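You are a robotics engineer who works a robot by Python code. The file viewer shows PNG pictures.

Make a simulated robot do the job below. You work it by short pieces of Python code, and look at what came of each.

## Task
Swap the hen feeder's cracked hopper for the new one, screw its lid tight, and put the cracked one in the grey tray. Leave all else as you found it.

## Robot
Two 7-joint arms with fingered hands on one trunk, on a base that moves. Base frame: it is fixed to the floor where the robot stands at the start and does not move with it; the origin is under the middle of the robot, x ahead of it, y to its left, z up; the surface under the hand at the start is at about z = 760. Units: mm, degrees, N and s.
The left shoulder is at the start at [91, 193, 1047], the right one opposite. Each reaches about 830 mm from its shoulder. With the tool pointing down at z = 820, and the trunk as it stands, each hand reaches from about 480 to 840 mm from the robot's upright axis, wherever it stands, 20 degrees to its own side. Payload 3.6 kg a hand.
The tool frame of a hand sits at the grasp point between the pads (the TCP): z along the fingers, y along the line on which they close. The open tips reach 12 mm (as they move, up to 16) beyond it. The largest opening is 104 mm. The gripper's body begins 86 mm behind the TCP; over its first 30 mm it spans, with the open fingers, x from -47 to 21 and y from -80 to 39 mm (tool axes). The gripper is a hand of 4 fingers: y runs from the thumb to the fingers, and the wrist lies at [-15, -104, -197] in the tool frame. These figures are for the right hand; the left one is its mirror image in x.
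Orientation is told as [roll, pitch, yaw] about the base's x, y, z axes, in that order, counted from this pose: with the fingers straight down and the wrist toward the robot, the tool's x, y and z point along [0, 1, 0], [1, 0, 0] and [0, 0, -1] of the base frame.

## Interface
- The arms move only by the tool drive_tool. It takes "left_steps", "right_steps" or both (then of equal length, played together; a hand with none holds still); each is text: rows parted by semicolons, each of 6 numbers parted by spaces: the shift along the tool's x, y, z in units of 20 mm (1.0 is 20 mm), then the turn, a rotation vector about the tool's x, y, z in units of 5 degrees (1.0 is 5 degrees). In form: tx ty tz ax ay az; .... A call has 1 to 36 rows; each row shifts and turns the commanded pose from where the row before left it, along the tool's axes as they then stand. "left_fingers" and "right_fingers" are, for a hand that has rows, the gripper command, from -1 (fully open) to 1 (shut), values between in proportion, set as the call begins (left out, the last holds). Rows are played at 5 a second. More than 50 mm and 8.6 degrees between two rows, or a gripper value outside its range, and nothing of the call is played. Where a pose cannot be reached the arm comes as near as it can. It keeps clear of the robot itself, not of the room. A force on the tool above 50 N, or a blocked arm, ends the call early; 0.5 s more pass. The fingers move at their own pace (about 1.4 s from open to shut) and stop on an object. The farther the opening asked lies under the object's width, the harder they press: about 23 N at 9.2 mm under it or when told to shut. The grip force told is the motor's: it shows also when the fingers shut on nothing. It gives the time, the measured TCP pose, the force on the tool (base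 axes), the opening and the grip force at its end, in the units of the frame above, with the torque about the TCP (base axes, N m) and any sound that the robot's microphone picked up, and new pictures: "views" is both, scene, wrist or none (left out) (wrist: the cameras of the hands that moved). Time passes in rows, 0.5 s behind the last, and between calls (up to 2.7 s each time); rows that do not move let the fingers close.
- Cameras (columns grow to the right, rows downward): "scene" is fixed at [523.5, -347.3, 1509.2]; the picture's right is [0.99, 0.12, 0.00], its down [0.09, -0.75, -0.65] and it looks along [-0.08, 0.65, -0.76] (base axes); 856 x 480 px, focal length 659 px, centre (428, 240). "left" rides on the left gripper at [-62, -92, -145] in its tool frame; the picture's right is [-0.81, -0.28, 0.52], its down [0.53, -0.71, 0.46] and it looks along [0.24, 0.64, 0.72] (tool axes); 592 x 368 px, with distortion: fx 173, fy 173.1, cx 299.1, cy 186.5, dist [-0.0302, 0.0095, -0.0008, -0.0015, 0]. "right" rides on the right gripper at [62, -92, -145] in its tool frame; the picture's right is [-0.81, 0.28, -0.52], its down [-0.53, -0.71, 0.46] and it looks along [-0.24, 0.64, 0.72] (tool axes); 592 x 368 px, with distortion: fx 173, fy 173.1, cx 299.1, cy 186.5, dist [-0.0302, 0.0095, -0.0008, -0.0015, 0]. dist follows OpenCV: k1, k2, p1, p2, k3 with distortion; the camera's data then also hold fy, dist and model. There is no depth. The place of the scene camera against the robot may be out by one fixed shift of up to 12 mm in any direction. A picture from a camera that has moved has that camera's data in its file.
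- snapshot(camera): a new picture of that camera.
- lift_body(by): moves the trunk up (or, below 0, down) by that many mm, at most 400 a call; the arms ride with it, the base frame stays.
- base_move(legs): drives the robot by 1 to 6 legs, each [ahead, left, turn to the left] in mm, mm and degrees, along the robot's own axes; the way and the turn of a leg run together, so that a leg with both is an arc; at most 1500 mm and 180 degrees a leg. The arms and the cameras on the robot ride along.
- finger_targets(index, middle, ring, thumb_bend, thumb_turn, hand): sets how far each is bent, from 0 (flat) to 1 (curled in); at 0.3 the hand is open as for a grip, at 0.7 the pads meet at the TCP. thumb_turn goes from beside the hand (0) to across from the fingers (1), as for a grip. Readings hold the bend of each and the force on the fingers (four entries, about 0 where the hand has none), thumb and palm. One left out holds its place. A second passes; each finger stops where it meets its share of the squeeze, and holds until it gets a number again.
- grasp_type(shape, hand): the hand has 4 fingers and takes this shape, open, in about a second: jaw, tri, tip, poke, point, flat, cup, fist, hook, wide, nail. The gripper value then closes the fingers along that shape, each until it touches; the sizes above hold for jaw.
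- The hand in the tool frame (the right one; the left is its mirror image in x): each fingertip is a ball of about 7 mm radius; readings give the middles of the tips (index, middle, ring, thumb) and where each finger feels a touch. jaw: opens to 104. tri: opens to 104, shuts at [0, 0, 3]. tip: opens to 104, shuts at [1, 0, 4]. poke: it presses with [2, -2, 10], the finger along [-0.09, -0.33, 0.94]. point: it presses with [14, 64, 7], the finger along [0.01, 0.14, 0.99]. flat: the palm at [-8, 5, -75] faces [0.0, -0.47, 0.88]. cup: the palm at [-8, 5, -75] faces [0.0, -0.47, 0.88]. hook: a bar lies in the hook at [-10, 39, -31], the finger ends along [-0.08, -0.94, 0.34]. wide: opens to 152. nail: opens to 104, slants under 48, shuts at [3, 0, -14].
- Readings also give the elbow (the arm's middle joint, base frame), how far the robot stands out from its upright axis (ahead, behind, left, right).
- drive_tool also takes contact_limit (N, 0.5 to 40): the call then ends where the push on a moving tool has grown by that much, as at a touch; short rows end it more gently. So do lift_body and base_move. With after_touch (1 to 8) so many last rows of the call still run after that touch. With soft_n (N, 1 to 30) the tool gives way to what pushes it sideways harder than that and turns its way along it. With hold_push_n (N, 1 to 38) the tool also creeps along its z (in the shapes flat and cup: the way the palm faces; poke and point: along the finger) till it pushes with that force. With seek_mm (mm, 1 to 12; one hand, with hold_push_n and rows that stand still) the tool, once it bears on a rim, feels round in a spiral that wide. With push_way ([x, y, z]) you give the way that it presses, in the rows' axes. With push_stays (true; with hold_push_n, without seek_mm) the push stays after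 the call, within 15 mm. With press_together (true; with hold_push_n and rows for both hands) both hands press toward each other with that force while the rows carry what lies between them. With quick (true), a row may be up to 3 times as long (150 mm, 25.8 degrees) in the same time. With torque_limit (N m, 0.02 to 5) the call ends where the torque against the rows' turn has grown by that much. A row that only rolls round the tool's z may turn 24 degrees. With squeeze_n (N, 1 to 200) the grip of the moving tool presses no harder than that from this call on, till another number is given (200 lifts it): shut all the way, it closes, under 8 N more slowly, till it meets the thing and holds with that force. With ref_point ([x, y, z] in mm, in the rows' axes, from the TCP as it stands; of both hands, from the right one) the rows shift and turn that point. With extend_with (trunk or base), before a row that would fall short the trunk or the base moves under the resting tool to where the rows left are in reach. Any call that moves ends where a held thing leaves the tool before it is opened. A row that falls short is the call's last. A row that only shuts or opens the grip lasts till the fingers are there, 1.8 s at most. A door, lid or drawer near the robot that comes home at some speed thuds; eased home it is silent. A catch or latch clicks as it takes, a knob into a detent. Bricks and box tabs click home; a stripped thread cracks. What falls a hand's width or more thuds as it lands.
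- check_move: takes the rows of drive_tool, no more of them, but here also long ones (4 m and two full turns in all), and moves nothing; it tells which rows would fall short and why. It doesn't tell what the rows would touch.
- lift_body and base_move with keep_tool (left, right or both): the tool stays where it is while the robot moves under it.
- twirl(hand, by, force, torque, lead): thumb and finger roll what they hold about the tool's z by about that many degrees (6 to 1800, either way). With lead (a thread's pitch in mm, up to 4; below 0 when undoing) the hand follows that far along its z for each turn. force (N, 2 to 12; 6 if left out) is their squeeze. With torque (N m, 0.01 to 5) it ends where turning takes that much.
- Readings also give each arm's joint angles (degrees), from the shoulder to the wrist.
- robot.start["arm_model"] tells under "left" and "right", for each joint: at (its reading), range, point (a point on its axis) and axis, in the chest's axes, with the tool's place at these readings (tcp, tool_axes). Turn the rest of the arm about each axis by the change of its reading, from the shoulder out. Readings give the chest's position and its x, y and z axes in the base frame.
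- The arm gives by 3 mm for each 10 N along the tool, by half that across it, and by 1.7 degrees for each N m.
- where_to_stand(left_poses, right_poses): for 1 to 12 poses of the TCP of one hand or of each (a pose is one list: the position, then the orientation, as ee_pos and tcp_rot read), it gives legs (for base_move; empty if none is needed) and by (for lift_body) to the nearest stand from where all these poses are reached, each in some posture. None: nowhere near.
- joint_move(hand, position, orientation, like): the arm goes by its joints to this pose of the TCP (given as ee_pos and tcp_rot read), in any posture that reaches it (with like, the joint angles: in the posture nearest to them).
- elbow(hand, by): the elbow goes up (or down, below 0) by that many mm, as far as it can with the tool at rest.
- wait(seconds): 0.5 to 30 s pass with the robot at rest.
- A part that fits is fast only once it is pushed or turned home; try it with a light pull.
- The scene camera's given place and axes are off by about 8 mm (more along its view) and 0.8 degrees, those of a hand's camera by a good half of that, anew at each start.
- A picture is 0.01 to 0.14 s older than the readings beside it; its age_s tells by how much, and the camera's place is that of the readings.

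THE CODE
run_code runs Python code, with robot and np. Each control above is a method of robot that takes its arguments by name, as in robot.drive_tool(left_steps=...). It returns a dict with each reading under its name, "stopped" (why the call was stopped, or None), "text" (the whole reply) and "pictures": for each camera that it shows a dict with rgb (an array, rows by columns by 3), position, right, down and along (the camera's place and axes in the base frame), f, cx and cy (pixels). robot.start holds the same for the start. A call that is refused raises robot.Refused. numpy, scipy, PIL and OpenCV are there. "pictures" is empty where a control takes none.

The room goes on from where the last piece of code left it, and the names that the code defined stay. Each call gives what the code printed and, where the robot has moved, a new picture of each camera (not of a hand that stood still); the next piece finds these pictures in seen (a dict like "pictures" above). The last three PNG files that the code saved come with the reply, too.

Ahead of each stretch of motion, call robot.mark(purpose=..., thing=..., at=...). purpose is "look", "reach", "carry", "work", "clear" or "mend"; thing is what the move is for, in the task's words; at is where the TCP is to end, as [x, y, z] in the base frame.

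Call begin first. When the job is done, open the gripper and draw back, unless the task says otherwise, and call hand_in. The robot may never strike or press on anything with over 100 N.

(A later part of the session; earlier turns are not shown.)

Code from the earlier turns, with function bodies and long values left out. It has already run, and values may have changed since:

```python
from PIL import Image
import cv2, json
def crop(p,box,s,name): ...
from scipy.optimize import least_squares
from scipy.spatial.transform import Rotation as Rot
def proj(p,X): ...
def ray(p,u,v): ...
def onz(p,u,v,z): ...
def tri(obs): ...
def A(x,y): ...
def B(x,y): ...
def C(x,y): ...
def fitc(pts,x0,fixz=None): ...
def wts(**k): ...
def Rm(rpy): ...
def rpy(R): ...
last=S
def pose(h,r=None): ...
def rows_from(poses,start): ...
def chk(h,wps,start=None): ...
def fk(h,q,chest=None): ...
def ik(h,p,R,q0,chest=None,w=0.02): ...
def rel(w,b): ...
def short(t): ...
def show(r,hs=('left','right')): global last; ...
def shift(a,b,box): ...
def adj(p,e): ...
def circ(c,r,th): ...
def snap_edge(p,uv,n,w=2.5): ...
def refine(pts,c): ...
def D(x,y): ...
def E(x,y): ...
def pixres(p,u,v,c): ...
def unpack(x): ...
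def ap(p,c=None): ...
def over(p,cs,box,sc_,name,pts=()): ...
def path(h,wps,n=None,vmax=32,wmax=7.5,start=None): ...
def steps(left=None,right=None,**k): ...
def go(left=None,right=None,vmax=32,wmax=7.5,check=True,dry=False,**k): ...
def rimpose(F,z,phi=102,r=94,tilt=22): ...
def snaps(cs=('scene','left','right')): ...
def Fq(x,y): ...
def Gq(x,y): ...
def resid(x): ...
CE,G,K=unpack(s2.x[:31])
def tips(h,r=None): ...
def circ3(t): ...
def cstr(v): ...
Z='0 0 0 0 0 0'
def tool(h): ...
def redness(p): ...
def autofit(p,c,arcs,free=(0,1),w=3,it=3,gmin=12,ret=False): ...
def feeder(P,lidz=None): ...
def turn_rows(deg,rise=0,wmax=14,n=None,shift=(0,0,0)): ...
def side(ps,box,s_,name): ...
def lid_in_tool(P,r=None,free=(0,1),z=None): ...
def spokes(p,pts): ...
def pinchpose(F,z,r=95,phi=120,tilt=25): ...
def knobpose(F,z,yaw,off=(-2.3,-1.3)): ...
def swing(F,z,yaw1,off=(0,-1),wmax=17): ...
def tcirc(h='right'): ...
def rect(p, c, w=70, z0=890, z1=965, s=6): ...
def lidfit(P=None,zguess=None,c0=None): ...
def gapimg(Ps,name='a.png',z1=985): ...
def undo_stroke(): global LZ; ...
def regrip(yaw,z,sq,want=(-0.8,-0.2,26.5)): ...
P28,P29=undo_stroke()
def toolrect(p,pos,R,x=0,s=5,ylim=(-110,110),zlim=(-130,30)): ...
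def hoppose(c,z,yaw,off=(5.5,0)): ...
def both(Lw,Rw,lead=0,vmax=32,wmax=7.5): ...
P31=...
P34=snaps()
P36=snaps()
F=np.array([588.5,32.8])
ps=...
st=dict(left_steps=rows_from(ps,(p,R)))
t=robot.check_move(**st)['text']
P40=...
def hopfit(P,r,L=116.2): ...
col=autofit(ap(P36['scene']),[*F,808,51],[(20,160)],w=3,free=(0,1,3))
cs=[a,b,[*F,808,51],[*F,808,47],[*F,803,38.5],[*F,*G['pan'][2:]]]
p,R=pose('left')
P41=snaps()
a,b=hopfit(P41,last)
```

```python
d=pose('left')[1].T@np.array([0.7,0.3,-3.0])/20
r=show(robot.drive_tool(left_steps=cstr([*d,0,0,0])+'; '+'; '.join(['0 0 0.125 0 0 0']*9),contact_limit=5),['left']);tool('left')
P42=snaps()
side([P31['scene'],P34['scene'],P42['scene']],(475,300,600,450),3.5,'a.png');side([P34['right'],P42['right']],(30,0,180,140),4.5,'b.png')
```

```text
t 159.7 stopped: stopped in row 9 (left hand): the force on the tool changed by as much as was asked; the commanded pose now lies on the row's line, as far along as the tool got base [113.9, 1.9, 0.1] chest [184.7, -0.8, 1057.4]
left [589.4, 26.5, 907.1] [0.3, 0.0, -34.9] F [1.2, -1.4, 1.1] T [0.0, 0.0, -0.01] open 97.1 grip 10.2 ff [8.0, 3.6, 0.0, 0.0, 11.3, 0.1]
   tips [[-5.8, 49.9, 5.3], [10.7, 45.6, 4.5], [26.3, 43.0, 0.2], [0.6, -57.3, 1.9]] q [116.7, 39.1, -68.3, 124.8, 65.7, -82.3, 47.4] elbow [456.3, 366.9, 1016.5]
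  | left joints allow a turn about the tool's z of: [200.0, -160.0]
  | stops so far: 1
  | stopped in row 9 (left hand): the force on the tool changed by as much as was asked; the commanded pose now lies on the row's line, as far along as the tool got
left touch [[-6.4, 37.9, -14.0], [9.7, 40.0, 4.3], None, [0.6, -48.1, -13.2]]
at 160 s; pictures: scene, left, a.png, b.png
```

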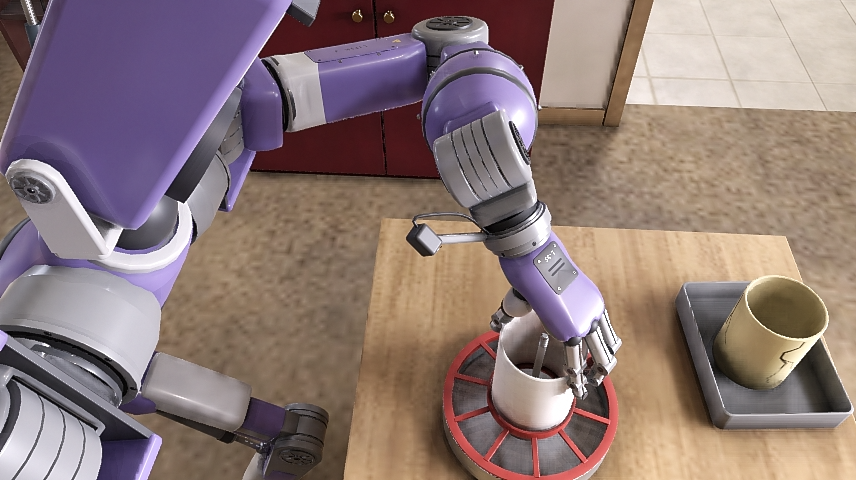

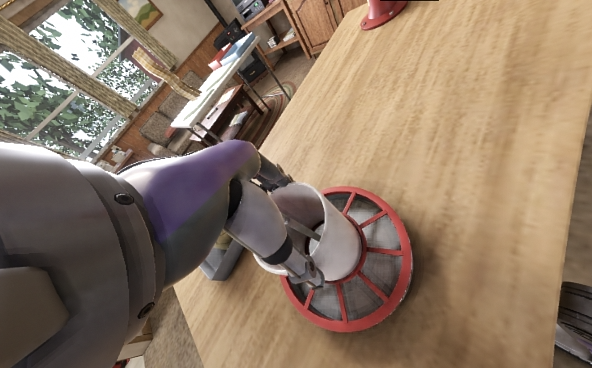

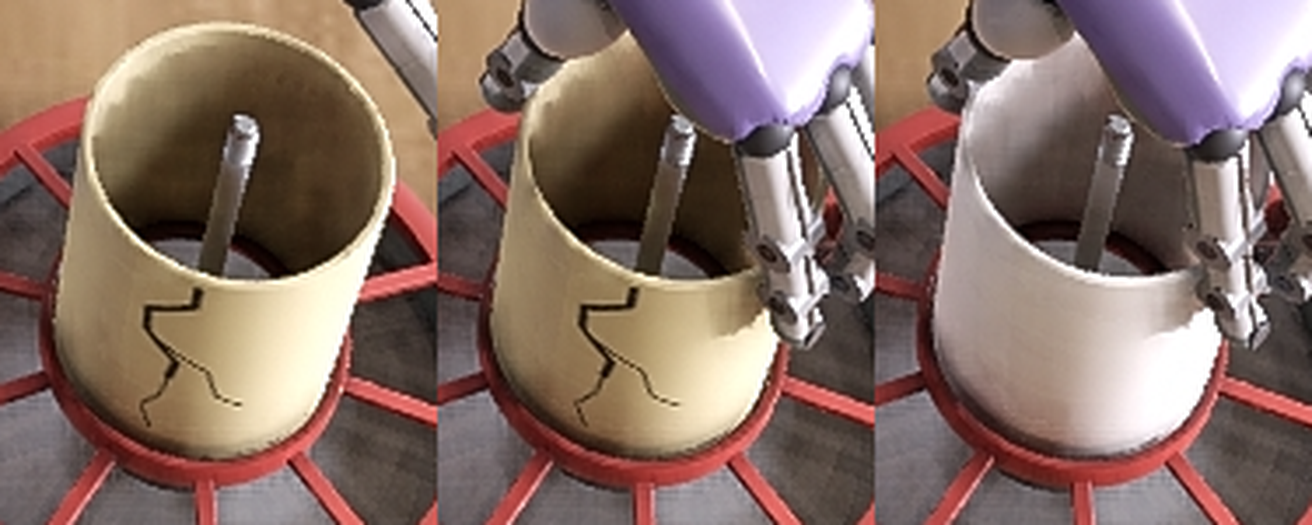

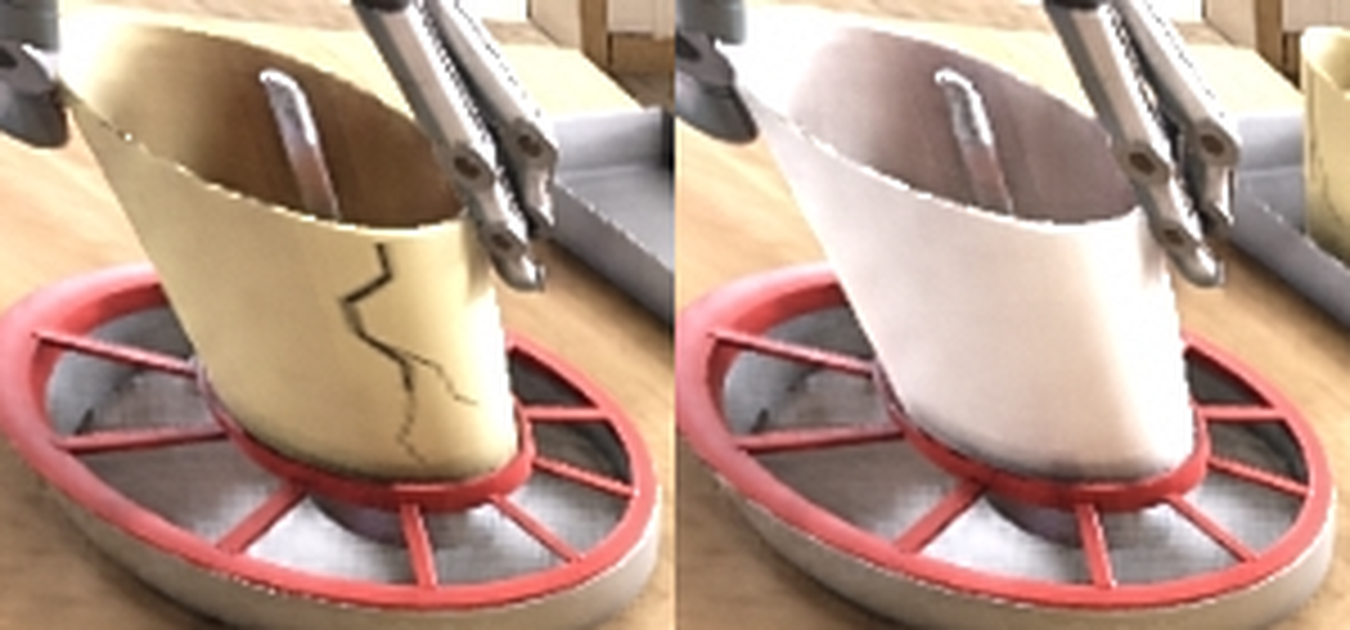

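```python
p,R=pose('left')
ps=[(p-[0,0,0.5],R),(p-[0,0,0.5],R),(p-[0,0,0.5],R)]
ps+=path('left',[[p[0],p[1],948,0,0,-35],[578,50,975,0,-2,-38],[550,105,968,0,-7,-45]],vmax=24,start=ps[-1])
st=dict(left_steps=rows_from(ps,(p,R)));t=robot.check_move(**st)['text'];print(len(ps),t)
if 'fall short' not in t:
    robot.mark(purpose='clear',thing='new hopper',at=[550,105,968])
    r=show(robot.drive_tool(**st,left_fingers=-0.65));tool('right')
    r=show(robot.grasp_type(shape='tip',hand='left'),['left'])
    P43=snaps();feeder(P43)
    side([P31['scene'],P43['scene']],(440,295,630,480),3.5,'a.png');side([P31['right'],P43['right']],(20,0,180,150),4,'b.png')
    print(tri([(ap(P43['scene']),544.5,335.5),(ap(P36['scene']),544.2,335.8)]) if 0 else onz(ap(P43['scene']),544.2,335.8,936))
    F=np.array([589.0,32.4]);spokes(ap(P36['scene']),[(430+x/5-.5,310+y/5-.5) for x,y in[(473,103),(255,168),(122,323),(700,168)]])
```

```text
11 every row is in reach
left fingertips at the last pose, as now bent (base frame): [[582.0, 66.0, 968.0], [591.0, 81.0, 968.0], [600.0, 95.0, 972.0], [511.0, 146.0, 957.0]]
t 163.4 stopped: None base [113.8, 1.9, 0.1] chest [184.8, 0.1, 1055.4]
left [551.6, 104.5, 967.0] [0.1, -7.4, -45.2] F [-0.5, 0.4, -1.2] T [0.01, -0.01, 0.01] open 125.2 grip 0.1 ff [0.0, 0.0, 0.0, 0.0, 0.0, 0.0]
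   tips [[-6.2, 68.8, -4.0], [10.4, 69.7, -2.4], [27.1, 71.4, -5.9], [-0.2, -70.4, -4.2]] q [115.8, 60.7, -54.4, 133.9, 84.7, -73.4, 28.4] elbow [377.1, 454.2, 1032.1]
right [501.0, -368.2, 1011.0] [-0.2, -0.1, 10.1] F [-0.6, -0.2, -0.4] T [-0.03, -0.01, 0.0] open 18.0 grip 11.5 ff [4.5, 7.1, 0.0, 0.0, 9.9, 0.1]
   tips [[9.1, 12.2, 3.0], [-8.6, 17.2, 3.9], [-24.6, -4.0, -66.1], [1.2, -16.6, 3.8]] q [147.5, 98.1, -74.0, 124.6, -82.3, 87.3, -161.5] elbow [183.2, -504.7, 1045.5]
  | left joints allow a turn about the tool's z of: [200.0, -140.0]
  | stops so far: 1
right touch [[7.8, 11.4, 3.3], [-5.2, 13.1, 9.7], None, [-0.2, -15.4, 3.8]]
t 164.3 stopped: None base [113.9, 1.9, 0.1] chest [184.8, 0.1, 1055.4]
left [551.5, 104.7, 967.1] [0.2, -7.2, -45.1] F [-0.1, 0.7, 0.6] T [0.02, 0.0, 0.0] open 97.5 grip 0.0 ff [0.0, 0.0, 0.1, 0.1, 0.0, 0.1]
   tips [[-0.2, 58.6, 1.8], [8.8, -2.5, -42.3], [24.7, -6.9, -48.7], [0.3, -59.6, 0.9]] q [115.9, 60.6, -54.4, 133.9, 84.8, -73.5, 28.5] elbow [377.1, 454.2, 1032.1]
  | stops so far: 1
 scene pan (array([589.46,  32.08, 797.33, 100.47]), 0.21, 49)
[587.92  28.75 936.  ]
91.6 95.4 | 89.8 133.0 | 91.4 167.9 | 92.3 59.2 |
at 165 s; pictures: scene, left, a.png, b.png
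```

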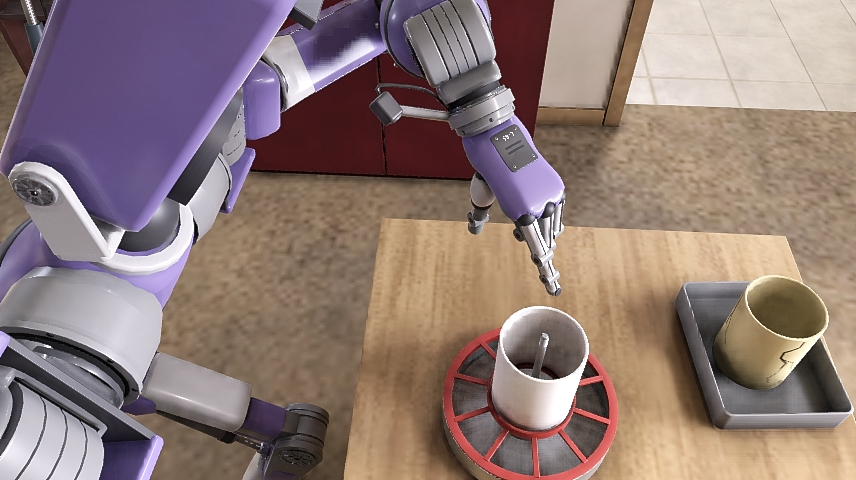

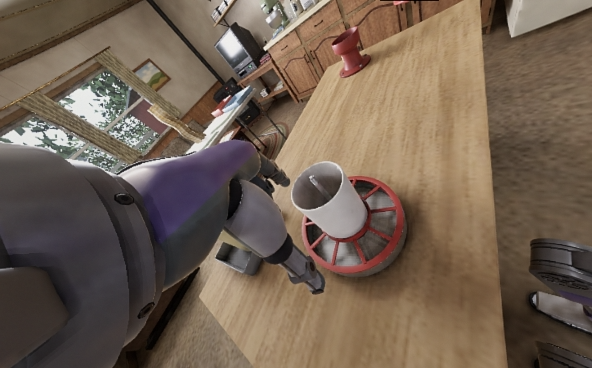

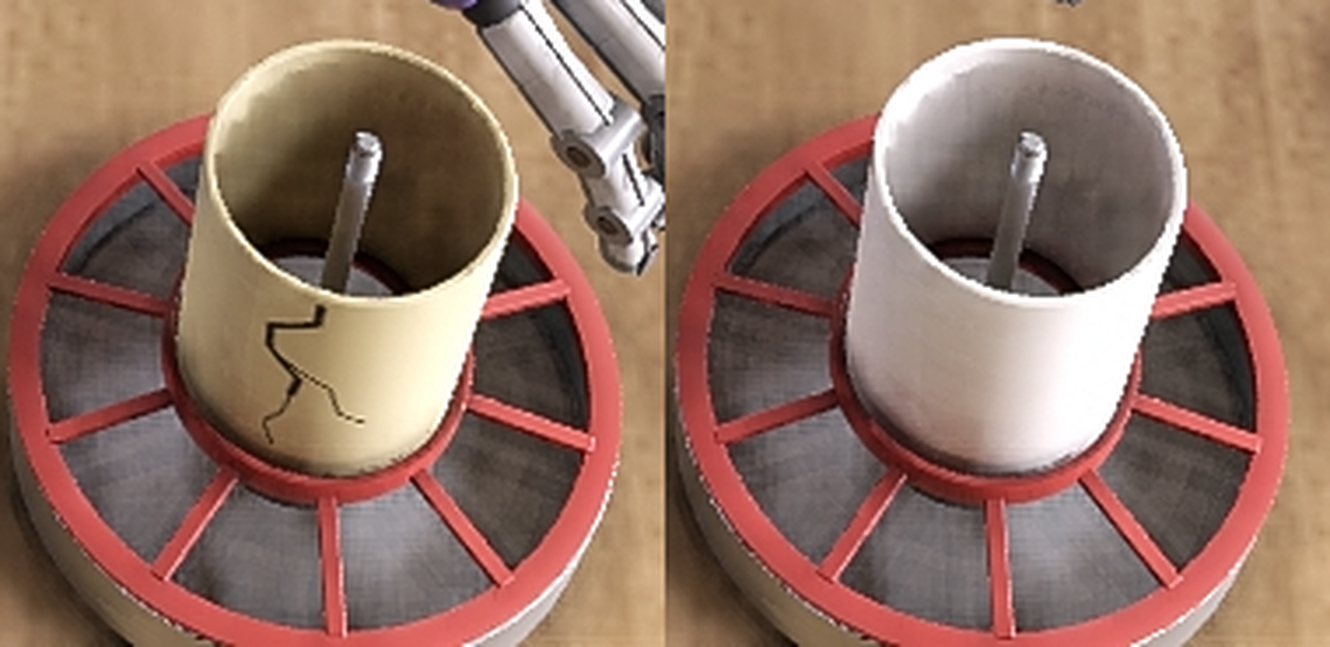

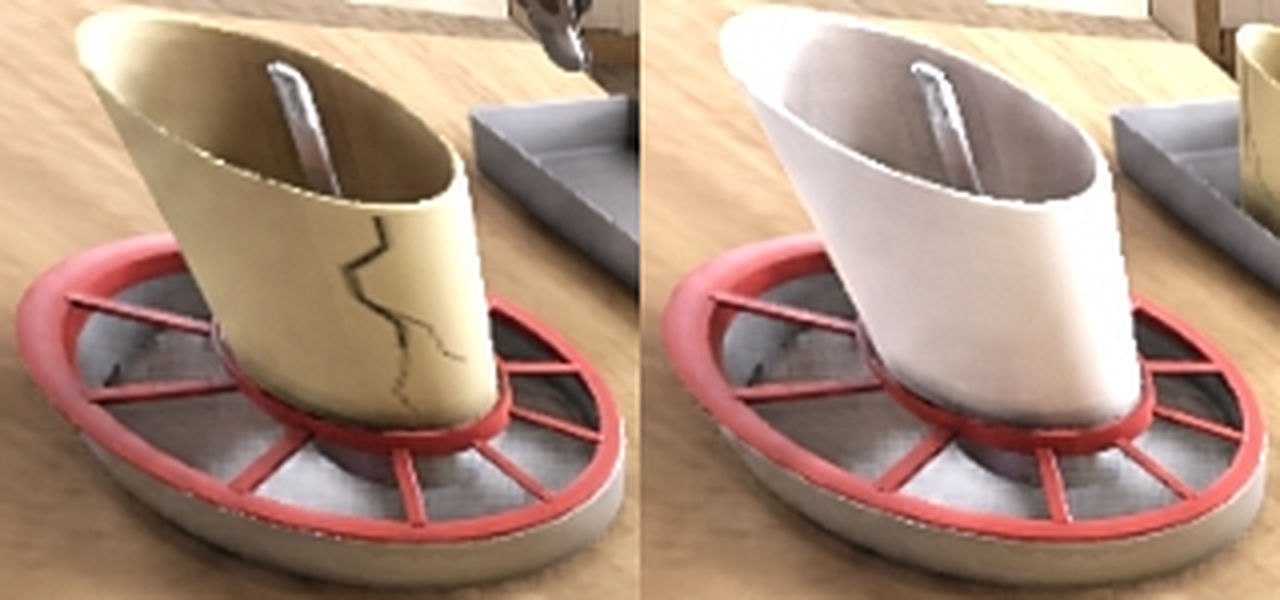

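```python
F=np.array([589.0,32.4])
Lw=[[540,135,910,0,-18,-56],pinchpose(F,835,102,114),pinchpose(F,812,97.5,114),pinchpose(F,793,97.5,114)]
Rw=[[545,-170,1015,0,0,36],[580,-10,1005,0,0,56],knobpose(F,985,60,off=(-1.5,0))]
pl_=path('left',Lw[:2],vmax=24)
pl_+=path('left',Lw[2:],vmax=8,start=pl_[-1])
pr_=[pose('right')]*2+path('right',Rw,vmax=28)
n=max(len(pl_),len(pr_));pl_+=[pl_[-1]]*(n-len(pl_));pr_+=[pr_[-1]]*(n-len(pr_))
st=dict(left_steps=rows_from(pl_,pose('left')),right_steps=rows_from(pr_,pose('right')))
t=robot.check_move(**st)['text'];print(n,t)
if 'fall short' not in t:
    robot.mark(purpose='carry',thing="hen feeder's lid",at=[589,33,985])
    r=show(robot.drive_tool(**st,left_fingers=0.46));tool('left');tool('right')
    P44=snaps();feeder(P44);lidfit(P44,zguess=last['right_ee_pos'][2]-29,c0=last['right_ee_pos'][:2])
    Image.fromarray(rect(ap(P44['left']),F,w=70,z0=890,z1=1010,s=6)).save('a.png');crop(P44['left'],(220,130,400,290),5,'b.png')
```

```text
19 every row is in reach
left fingertips at the last pose, as now bent (base frame): [[570.0, 72.0, 816.0], [547.0, 147.0, 833.0], [559.0, 160.0, 839.0], [526.0, 170.0, 765.0]]
right fingertips at the last pose, as now bent (base frame): [[586.0, 48.0, 982.0], [604.0, 42.0, 982.0], [607.0, 17.0, 1051.0], [578.0, 18.0, 982.0]]
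t 170.9 stopped: None base [113.9, 1.9, 0.1] chest [184.4, 0.7, 1056.5]
left [549.1, 121.2, 792.7] [-0.3, -25.3, -65.8] F [0.6, 0.1, 0.5] T [-0.03, -0.04, 0.02] open 29.8 grip 0.0 ff [0.0, 0.0, 0.0, 0.0, 0.0, 0.0]
   tips [[-1.1, 21.5, 4.2], [9.1, -3.9, -47.0], [24.5, -7.2, -55.3], [0.7, -22.3, 3.6]] q [76.9, 74.5, -60.3, 125.5, 106.7, -26.0, -41.6] elbow [283.6, 485.4, 970.4]
right [586.4, 32.7, 984.8] [-0.1, 0.2, 60.2] F [-0.4, -0.2, -1.2] T [0.01, -0.02, -0.01] open 17.1 grip 12.2 ff [4.4, 5.7, 0.1, 0.0, 9.8, 0.0]
   tips [[9.3, 11.6, 3.1], [-10.6, 16.3, 3.9], [-24.6, -4.0, -66.1], [1.2, -16.6, 3.8]] q [139.5, 32.7, -80.6, 109.7, -85.9, 66.9, -159.0] elbow [471.4, -336.8, 1115.5]
  | left joints allow a turn about the tool's z of: [180.0, 0.0]
  | right joints allow a turn about the tool's z of: [350.0, -10.0]
  | stops so far: 1
left touch None
right touch [[8.8, 10.6, 3.7], [-6.3, 14.3, 9.6], None, [0.3, -14.2, 3.2]]
 scene pan (array([589.63,  32.39, 797.33, 100.47]), 0.21, 22)
  lid [588.41  31.44 955.47] in tool [-2.32  0.01 29.34] res 0.28
at 171 s; pictures: scene, right, left, a.png, b.png
```

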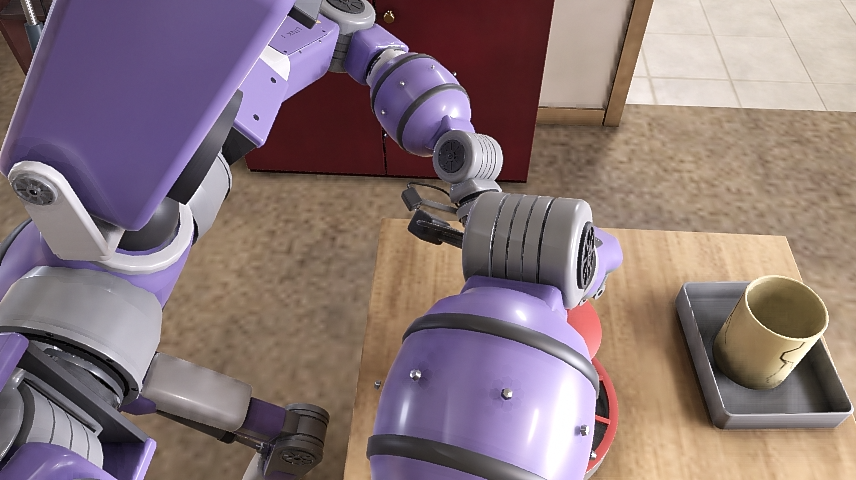

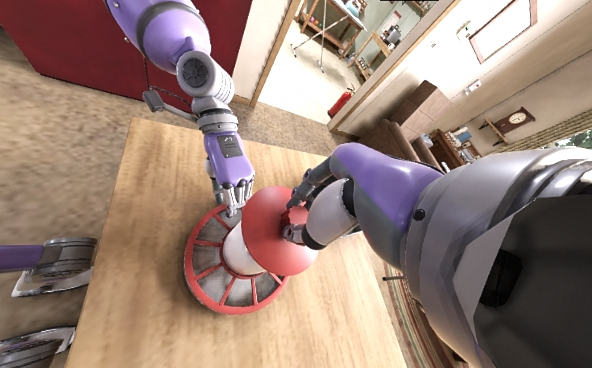

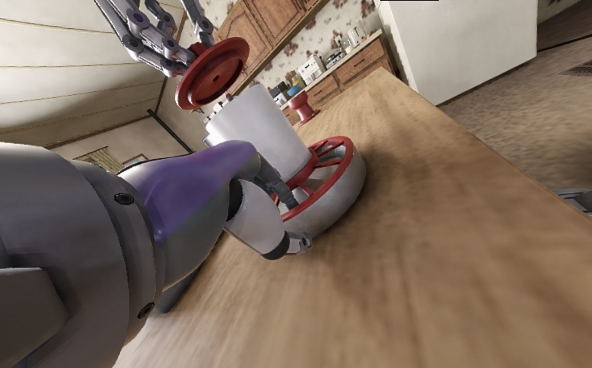

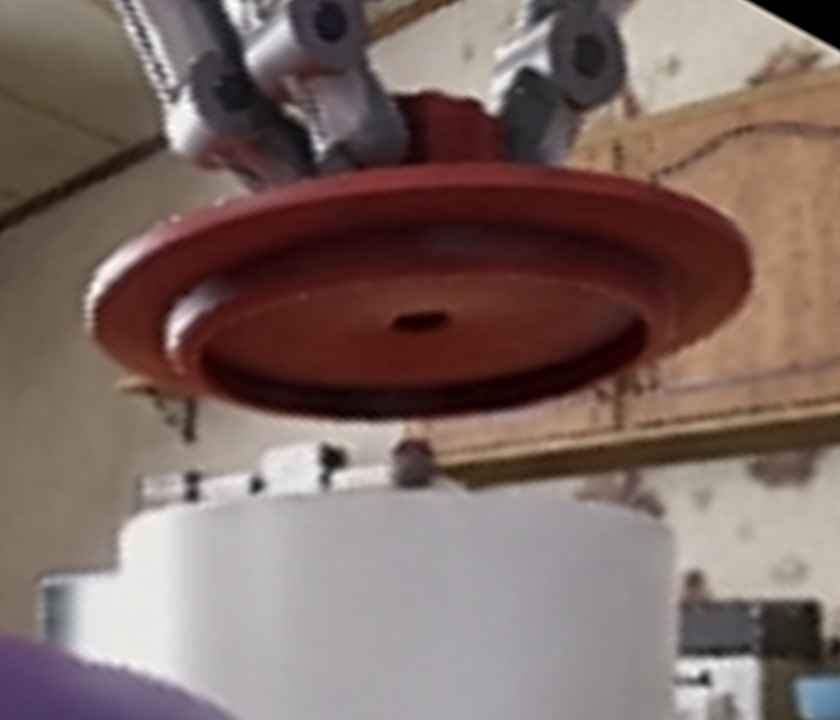

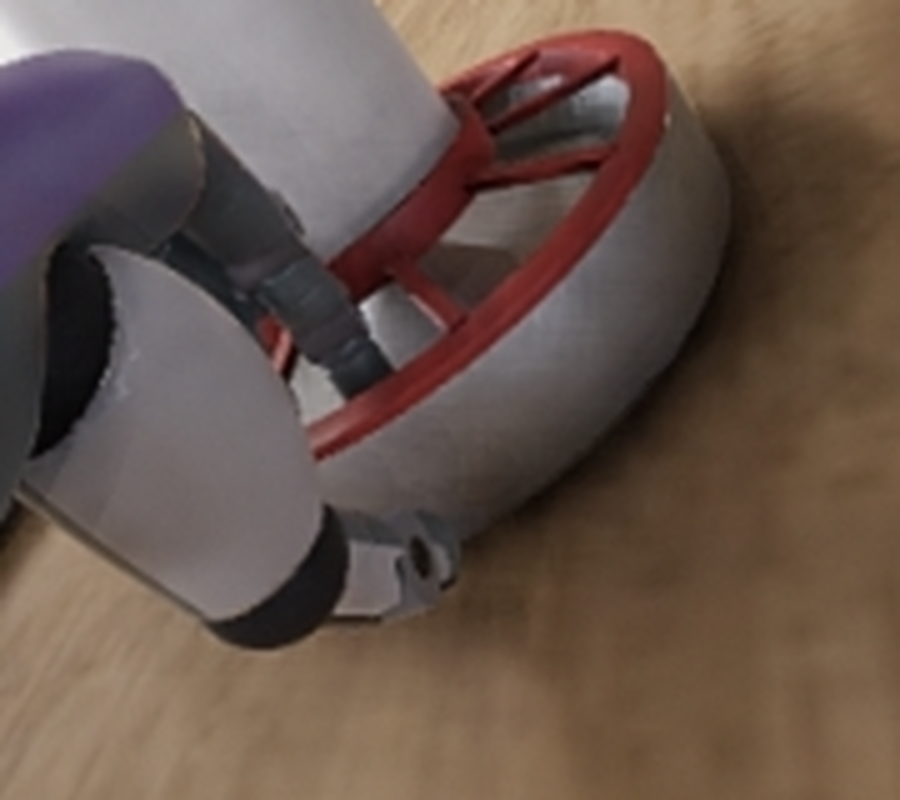

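```python
robot.mark(purpose='work',thing="hen feeder (hold the pan)",at=[549,121,793])
r=show(robot.drive_tool(left_steps=Z,left_fingers=1,squeeze_n=10));tool('left')
P45=snaps();feeder(P45)
crop(P45['left'],(165,25,275,135),9,'a.png');crop(P45['right'],(230,175,330,285),8,'b.png')
Image.fromarray(rect(ap(P45['left']),F,w=70,z0=890,z1=1010,s=6)).save('c.png')
```

```text
t 176.0 stopped: None base [113.9, 1.9, 0.1] chest [184.5, 0.7, 1056.5]
left [549.1, 121.0, 792.4] [-0.2, -25.2, -65.8] F [0.5, -0.3, -1.2] T [0.07, 0.02, -0.03] open 5.7 grip 9.5 ff [8.8, 0.1, 0.0, 0.0, 8.1, 0.0]
   tips [[-0.9, 10.1, 4.1], [8.6, -1.7, -59.1], [24.9, -3.9, -65.0], [0.4, -8.8, 2.8]] q [76.9, 74.5, -60.3, 125.5, 106.5, -26.1, -41.4] elbow [286.9, 487.2, 973.3]
right [586.4, 32.4, 985.0] [-0.1, 0.1, 60.2] F [0.7, -1.1, -0.7] T [-0.01, 0.01, 0.0] open 18.0 grip 11.7 ff [4.6, 7.4, 0.1, 0.0, 10.0, 0.1]
   tips [[8.5, 12.4, 4.0], [-9.0, 14.9, 3.0], [-24.6, -4.0, -66.1], [-0.6, -17.2, 2.1]] q [139.5, 32.8, -80.6, 109.8, -85.9, 66.8, -159.0] elbow [472.5, -338.3, 1113.0]
  | left joints allow a turn about the tool's z of: [180.0, 0.0]
  | stops so far: 1
left touch [[-0.6, 6.8, 0.8], None, None, [-1.3, -3.2, 5.5]]
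 scene pan (array([588.79,  31.87, 797.33, 100.47]), 0.35, 20)
at 176 s; pictures: scene, left, a.png, b.png, c.png
```

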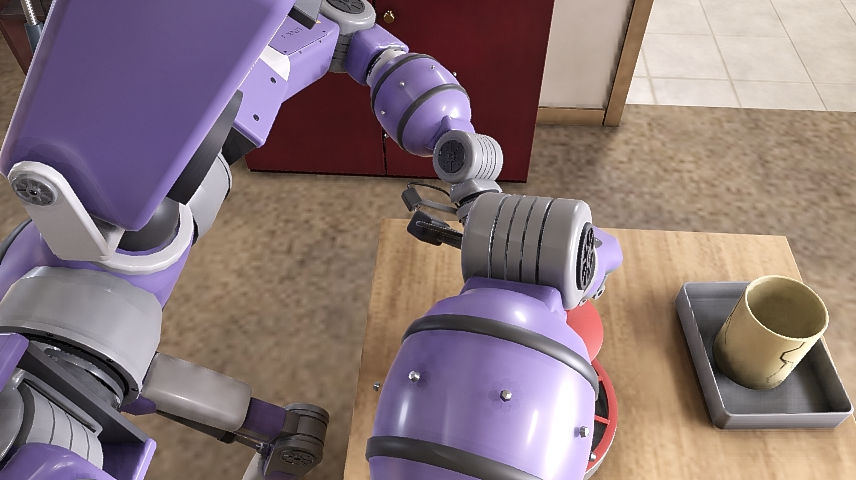

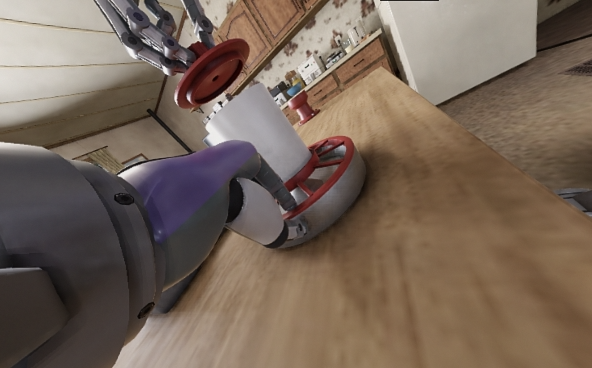

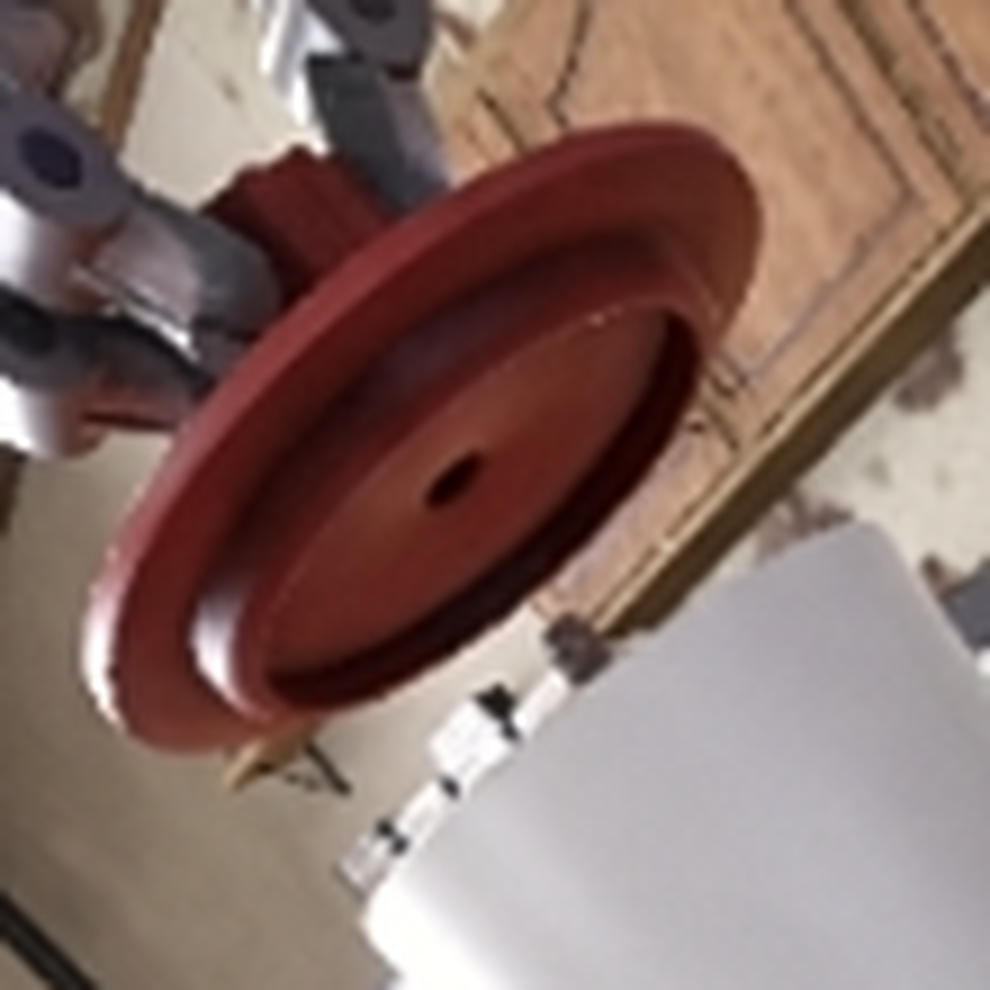

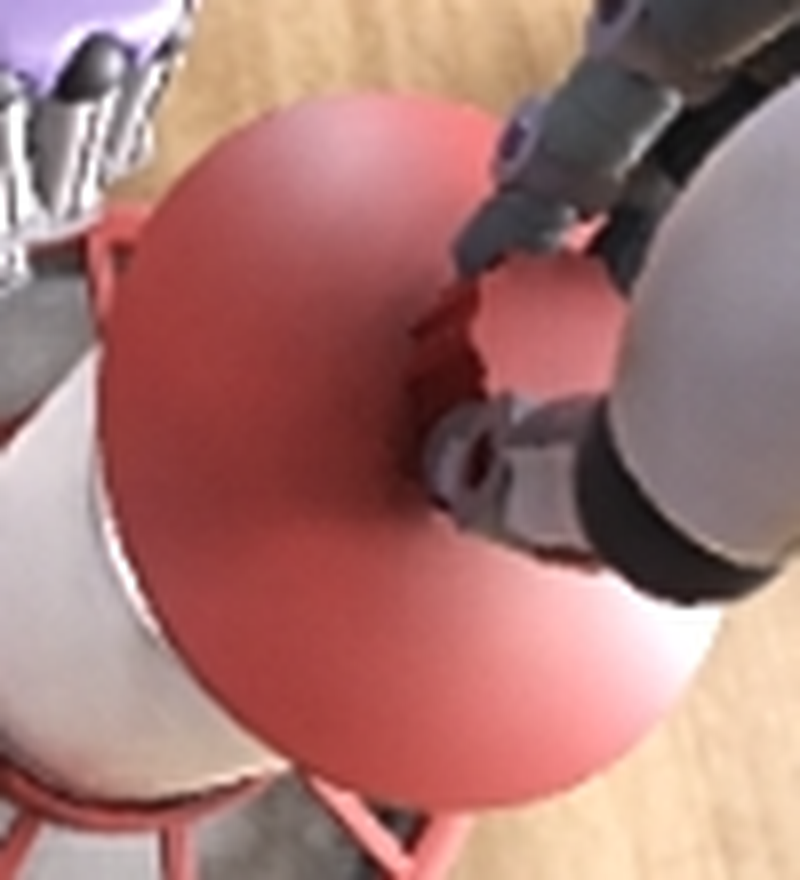

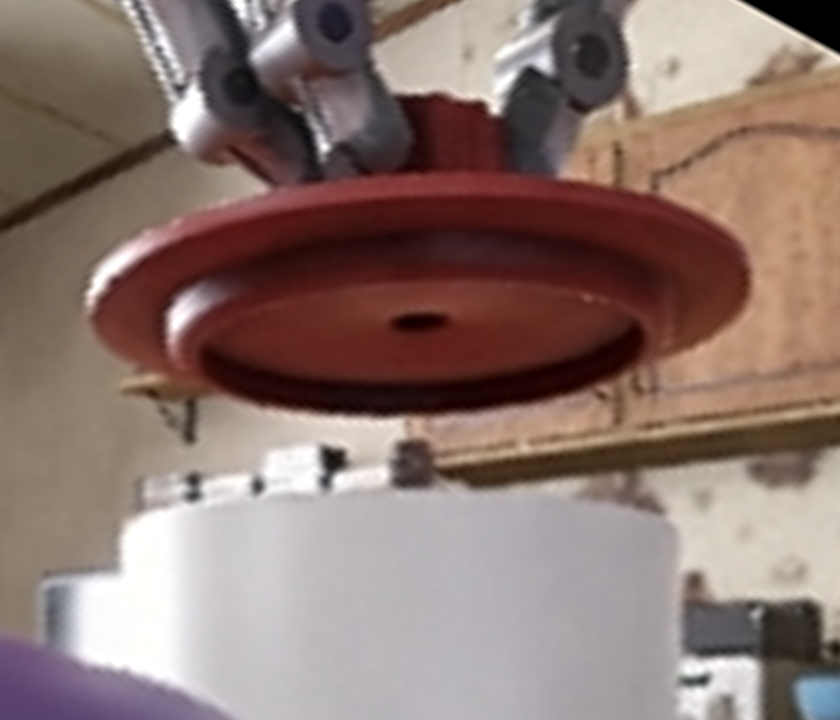

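```python
def tcircle(c,n,r,th,dz=0):
    n=n/np.linalg.norm(n);e1=np.array([1,0,0.]);e1-=n*(e1@n);e1/=np.linalg.norm(e1);e2=np.cross(n,e1)
    return c+n*dz+r*(np.cos(th)[:,None]*e1+np.sin(th)[:,None]*e2)
def lidpose(P,c0,n0=(0,0),name=None,larcs=None,only=None):
    yaw=last['right_tcp_rot'][2]
    pL,pR=ap(P['left']),ap(P['right'])
    az=np.degrees(np.arctan2(*(pL['position'][:2]-c0[:2])[::-1]))
    sets=[(pR,np.radians(np.arange(yaw+30,yaw+230,4.)),54.56,0,0)]
    sets+=[(pL,np.radians(np.arange(az+a,az+b,4.)),54.56,dz,1) for a,b,dz in (larcs or [(-75,-25,1.5),(20,75,1.5),(85,115,-1.5),(-115,-85,-1.5)])]
    if only is not None: sets=[s_ for s_ in sets if s_[4]==only]
    x=np.r_[c0,n0,0,0,0]
    def model(x,s_):
        return tcircle(x[:3]+(x[5:8] if s_[4] else 0),np.array([x[3],x[4],1.]),s_[2],s_[1],s_[3])
    for k in range(4):
        D_=[]
        for s_ in sets:
            uv=proj(s_[0],model(x,s_));t=proj(s_[0],model(x,(s_[0],s_[1]+.01,*s_[2:])))-uv;t/=np.linalg.norm(t,axis=1)[:,None]
            n=np.stack([-t[:,1],t[:,0]],1);e=np.array([snap_edge(s_[0],a,b,3 if k<2 else 1.25)[0] for a,b in zip(uv,n)]);D_.append((e,n))
        f=lambda x:np.r_[np.concatenate([((proj(s_[0],model(x,s_))-e)*n).sum(1) for s_,(e,n) in zip(sets,D_)]),x[5:8]*.15]
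        s=least_squares(f,x,loss='cauchy',f_scale=.4);x=s.x
    print('centre',x[:3],'tilt deg',np.degrees(x[3:5]),'left-cam offset',x[5:8],'res',np.median(abs(s.fun)).round(2))
    if name:
        ims=[]
        for p,box,k in((pL,(165,25,285,145),1),(pR,(220,170,340,290),0)):
            im=np.array(Image.fromarray(p['rgb']).crop(box).resize((720,720),Image.LANCZOS))
            for s_ in sets:
                if s_[4]==k:
                    for u,v in proj(p,model(x,s_)): cv2.circle(im,(int((u+.5-box[0])*6),int((v+.5-box[1])*6)),1,(0,255,255),-1)
            ims.append(im)
        Image.fromarray(np.concatenate(ims,1)).save(name)
    return x
x=lidpose(P45,np.array([588.4,31.4,955.5]),name='a.png')
x1=lidpose(P45,np.array([588.4,31.4,955.5]),x[3:5],only=0)
x2=lidpose(P45,x[:3]+x[5:8],x[3:5],only=1)
x44=lidpose(P44,np.array([588.4,31.4,955.5]))
print('right pan',autofit(ap(P45['right']),[*F,*G['pan'][2:]],[(150,290)],w=4),'left pan',autofit(ap(P45['left']),[*F,*G['pan'][2:]],[(130,260)],w=3))
print('right pan P28',autofit(ap(P28['right']),[*F,*G['pan'][2:]],[(150,290)],w=4))
```

```text
centre [588.62  30.1  954.11] tilt deg [4.5  0.51] left-cam offset [ 4.53 -4.18  4.62] res 0.21
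centre [588.96  30.22 954.55] tilt deg [ 3.17 -0.25] left-cam offset [0. 0. 0.] res 0.16
centre [592.47  27.25 958.01] tilt deg [4.8  0.76] left-cam offset [ 0.  0. -0.] res 0.22
centre [587.24  31.23 953.99] tilt deg [5.88 0.45] left-cam offset [ 5.04 -4.59  4.79] res 0.21
right pan (array([588.61,  32.19, 797.33, 100.47]), 0.24, 35) left pan (array([589.55,  32.83, 797.33, 100.47]), 0.38, 33)
right pan P28 (array([589.86,  32.15, 797.33, 100.47]), 0.25, 35)
at 176 s; pictures: a.png
```

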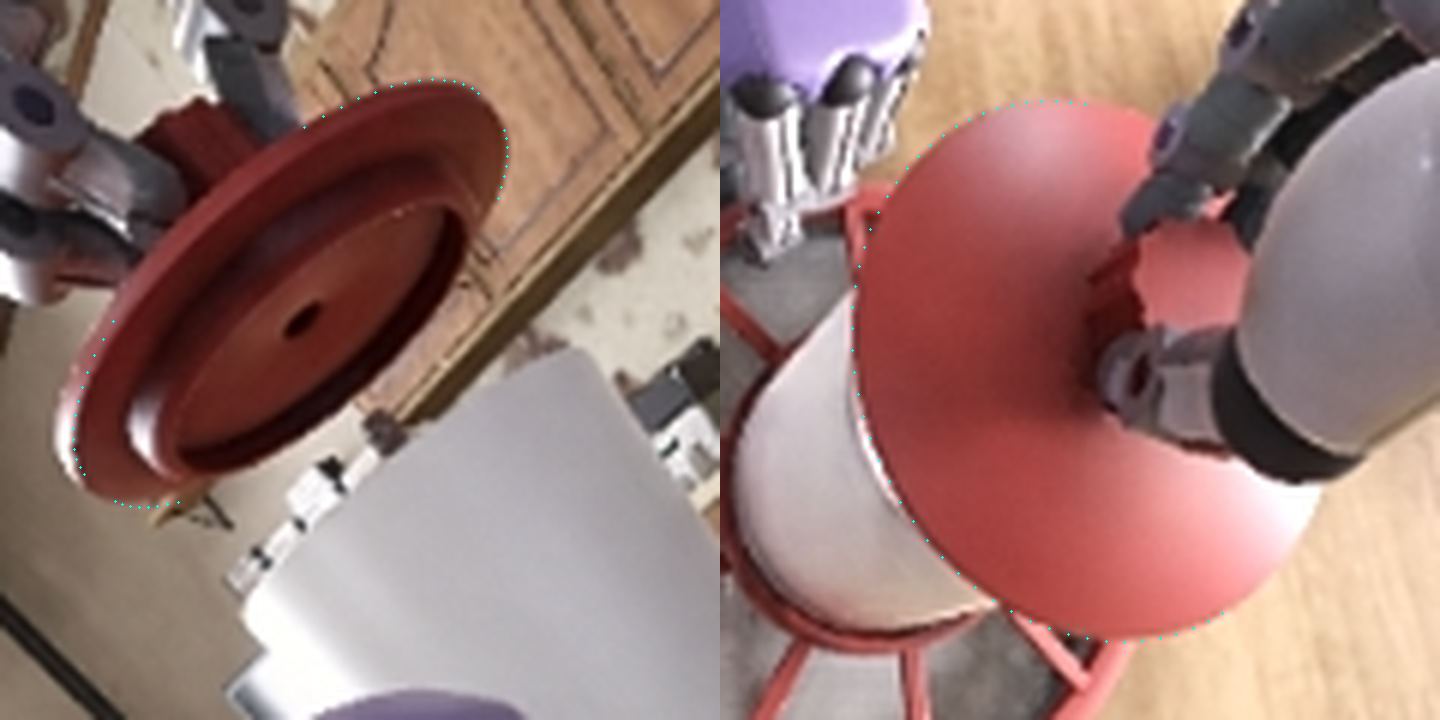

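```python
def lidmove(c_now,tilt_deg,c_to,n=4):
    p,R=pose('right');nn=np.array([np.radians(tilt_deg[0]),np.radians(tilt_deg[1]),1]);rv=np.cross(nn/np.linalg.norm(nn),[0,0,1])
    ps=[]
    for u in np.linspace(0,1,n+1)[1:]:
        w=min(1,1.5*u);Q=Rot.from_rotvec(rv*w).as_matrix();c=c_now+(c_to-c_now)*np.array([w,w,u])
        ps.append((c+Q@(p-c_now),Q@R))
    return rows_from(ps,(p,R))
robot.mark(purpose='carry',thing="hen feeder's lid",at=[585,33,955])
r=show(robot.drive_tool(right_steps=lidmove(np.array([588.8,30.2,954.3]),(3.8,0.2),np.array([589.3,31.0,940]))),['right']);tool('right')
P46=snaps()
c=np.array([589.3,31,940.])
xa=lidpose(P46,c,only=0);xb=lidpose(P46,c,name='a.png',larcs=[(-75,-25,1.5),(20,55,1.5),(90,115,-1.5),(-115,-85,-1.5)])
print('right pan',autofit(ap(P46['right']),[*F,*G['pan'][2:]],[(150,290)],w=4))
Image.fromarray(rect(ap(P46['left']),F,w=70,z0=900,z1=990,s=7)).save('c.png')
```

```text
t 177.2 stopped: None base [113.9, 1.9, 0.1] chest [184.6, 0.7, 1056.5]
right [585.7, 32.7, 971.3] [-2.8, -2.0, 60.2] F [-0.3, 1.1, -1.8] T [-0.01, -0.01, 0.03] open 18.0 grip 12.5 ff [4.5, 7.3, 0.0, 0.0, 10.0, 0.1]
   tips [[8.5, 12.4, 4.0], [-9.0, 14.9, 3.0], [-24.6, -4.0, -66.1], [-0.6, -17.2, 2.1]] q [138.3, 34.0, -81.8, 114.1, -91.6, 64.3, -156.2] elbow [467.6, -342.0, 1108.6]
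  | right joints allow a turn about the tool's z of: [340.0, -10.0]
  | stops so far: 1
right touch [[8.1, 10.5, 3.8], [-8.0, 14.3, 4.0], None, [0.5, -15.1, 2.0]]
centre [590.4   31.41 940.56] tilt deg [-0.95 -0.9 ] left-cam offset [0. 0. 0.] res 0.09
centre [590.22  31.36 940.56] tilt deg [-0.46 -0.42] left-cam offset [-0.17 -0.21  2.96] res 0.13
right pan (array([588.8 ,  32.18, 797.33, 100.47]), 0.41, 35)
at 177 s; pictures: scene, right, a.png, c.png
```

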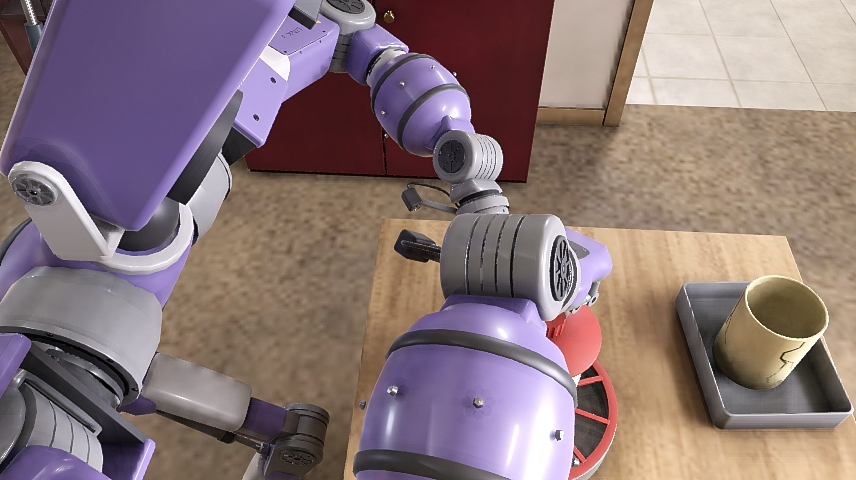

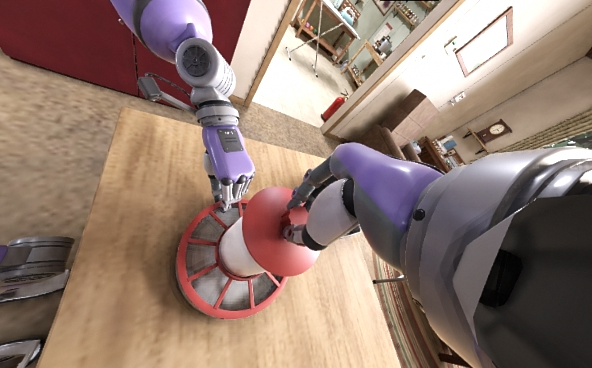

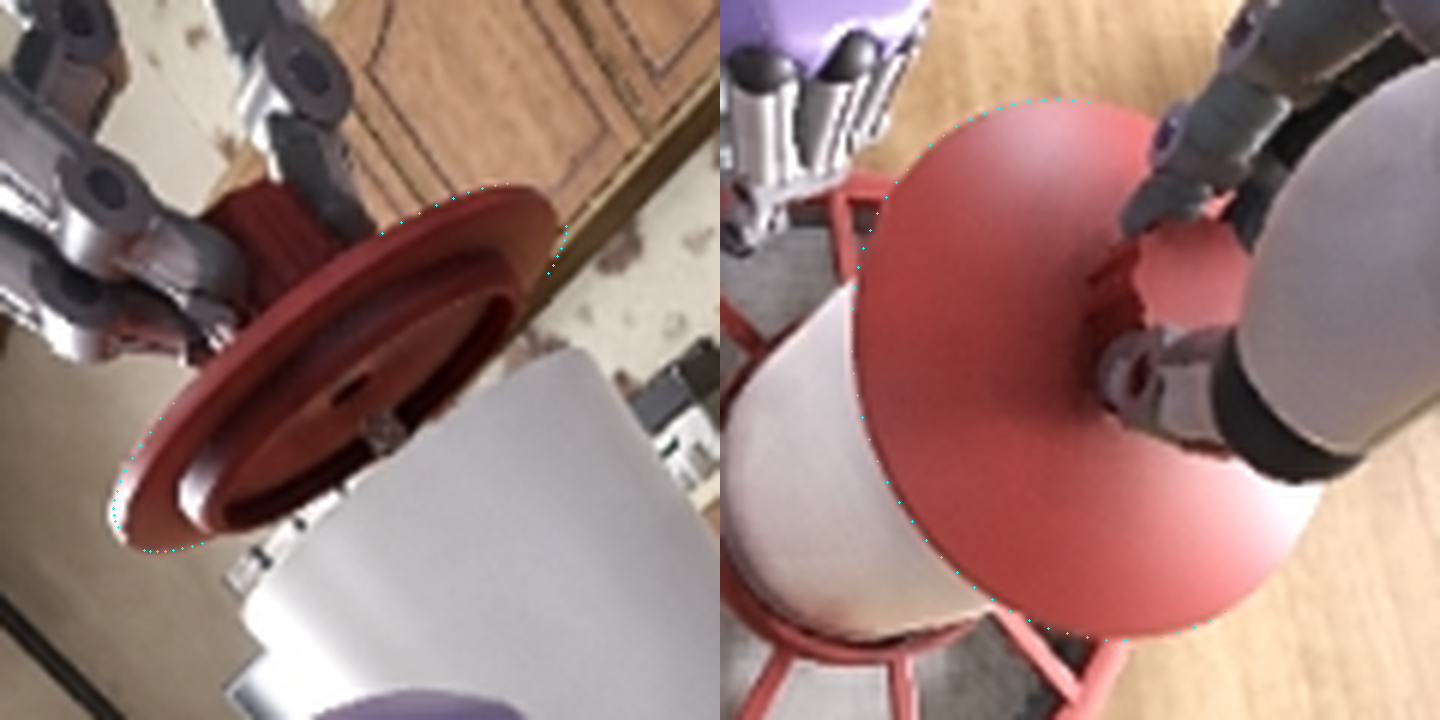

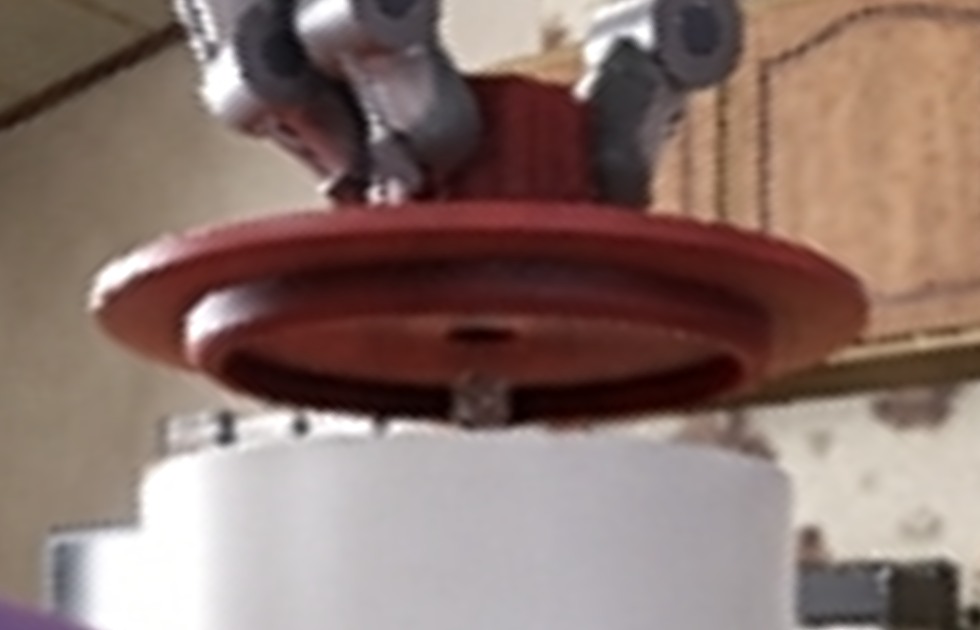

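```python
dn=pose('right')[1].T@np.array([0,0,-2.0])/20
r=show(robot.drive_tool(right_steps='; '.join([cstr([*dn,0,0,0])]*12),contact_limit=4));tool('right')
P47=snaps();c=np.array([589.5,31,r['right_ee_pos'][2]-30.5]);xa=lidpose(P47,c,only=0)
Image.fromarray(np.concatenate([rect(ap(P28['left']),[590.3,31.5],w=62,z0=900,z1=975,s=5),rect(ap(P47['left']),F,w=62,z0=900,z1=975,s=5)],1)).save('a.png')
```

```text
t 179.8 stopped: stopped in row 11 (right hand): the force on the tool changed by as much as was asked; the commanded pose now lies on the row's line, as far along as the tool got base [113.8, 1.9, 0.1] chest [184.4, 0.7, 1056.5]
left [548.1, 121.5, 791.2] [-0.4, -25.2, -65.8] F [-0.8, 0.6, 0.5] T [0.03, 0.05, -0.03] open 5.0 grip 10.0 ff [7.7, 0.1, 0.1, 0.0, 8.6, 0.0]
   tips [[-1.1, 8.3, 3.1], [8.6, -1.7, -59.1], [24.9, -3.9, -65.0], [0.0, -6.5, 2.8]] q [76.8, 74.6, -60.3, 125.5, 106.7, -26.0, -41.7] elbow [282.7, 485.6, 972.7]
right [587.4, 33.2, 954.1] [-2.8, -2.0, 60.2] F [0.2, -0.7, 0.6] T [0.0, 0.01, 0.0] open 17.1 grip 12.3 ff [4.2, 8.8, 0.0, 0.0, 10.2, 0.0]
   tips [[8.6, 11.6, 4.0], [-9.0, 14.9, 3.0], [-24.6, -4.0, -66.1], [0.6, -17.1, 2.8]] q [136.6, 34.3, -82.7, 115.1, -94.0, 63.2, -155.5] elbow [471.0, -342.9, 1102.4]
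  | right joints allow a turn about the tool's z of: [340.0, -10.0]
  | stops so far: 1
  | stopped in row 11 (right hand): the force on the tool changed by as much as was asked; the commanded pose now lies on the row's line, as far along as the tool got
right touch [[8.7, 10.0, 4.2], [-7.4, 12.8, 5.6], None, [-0.2, -15.2, 2.0]]
centre [590.82  31.09 924.96] tilt deg [-0.78 -1.12] left-cam offset [0. 0. 0.] res 0.13
at 180 s; pictures: scene, right, a.png
```

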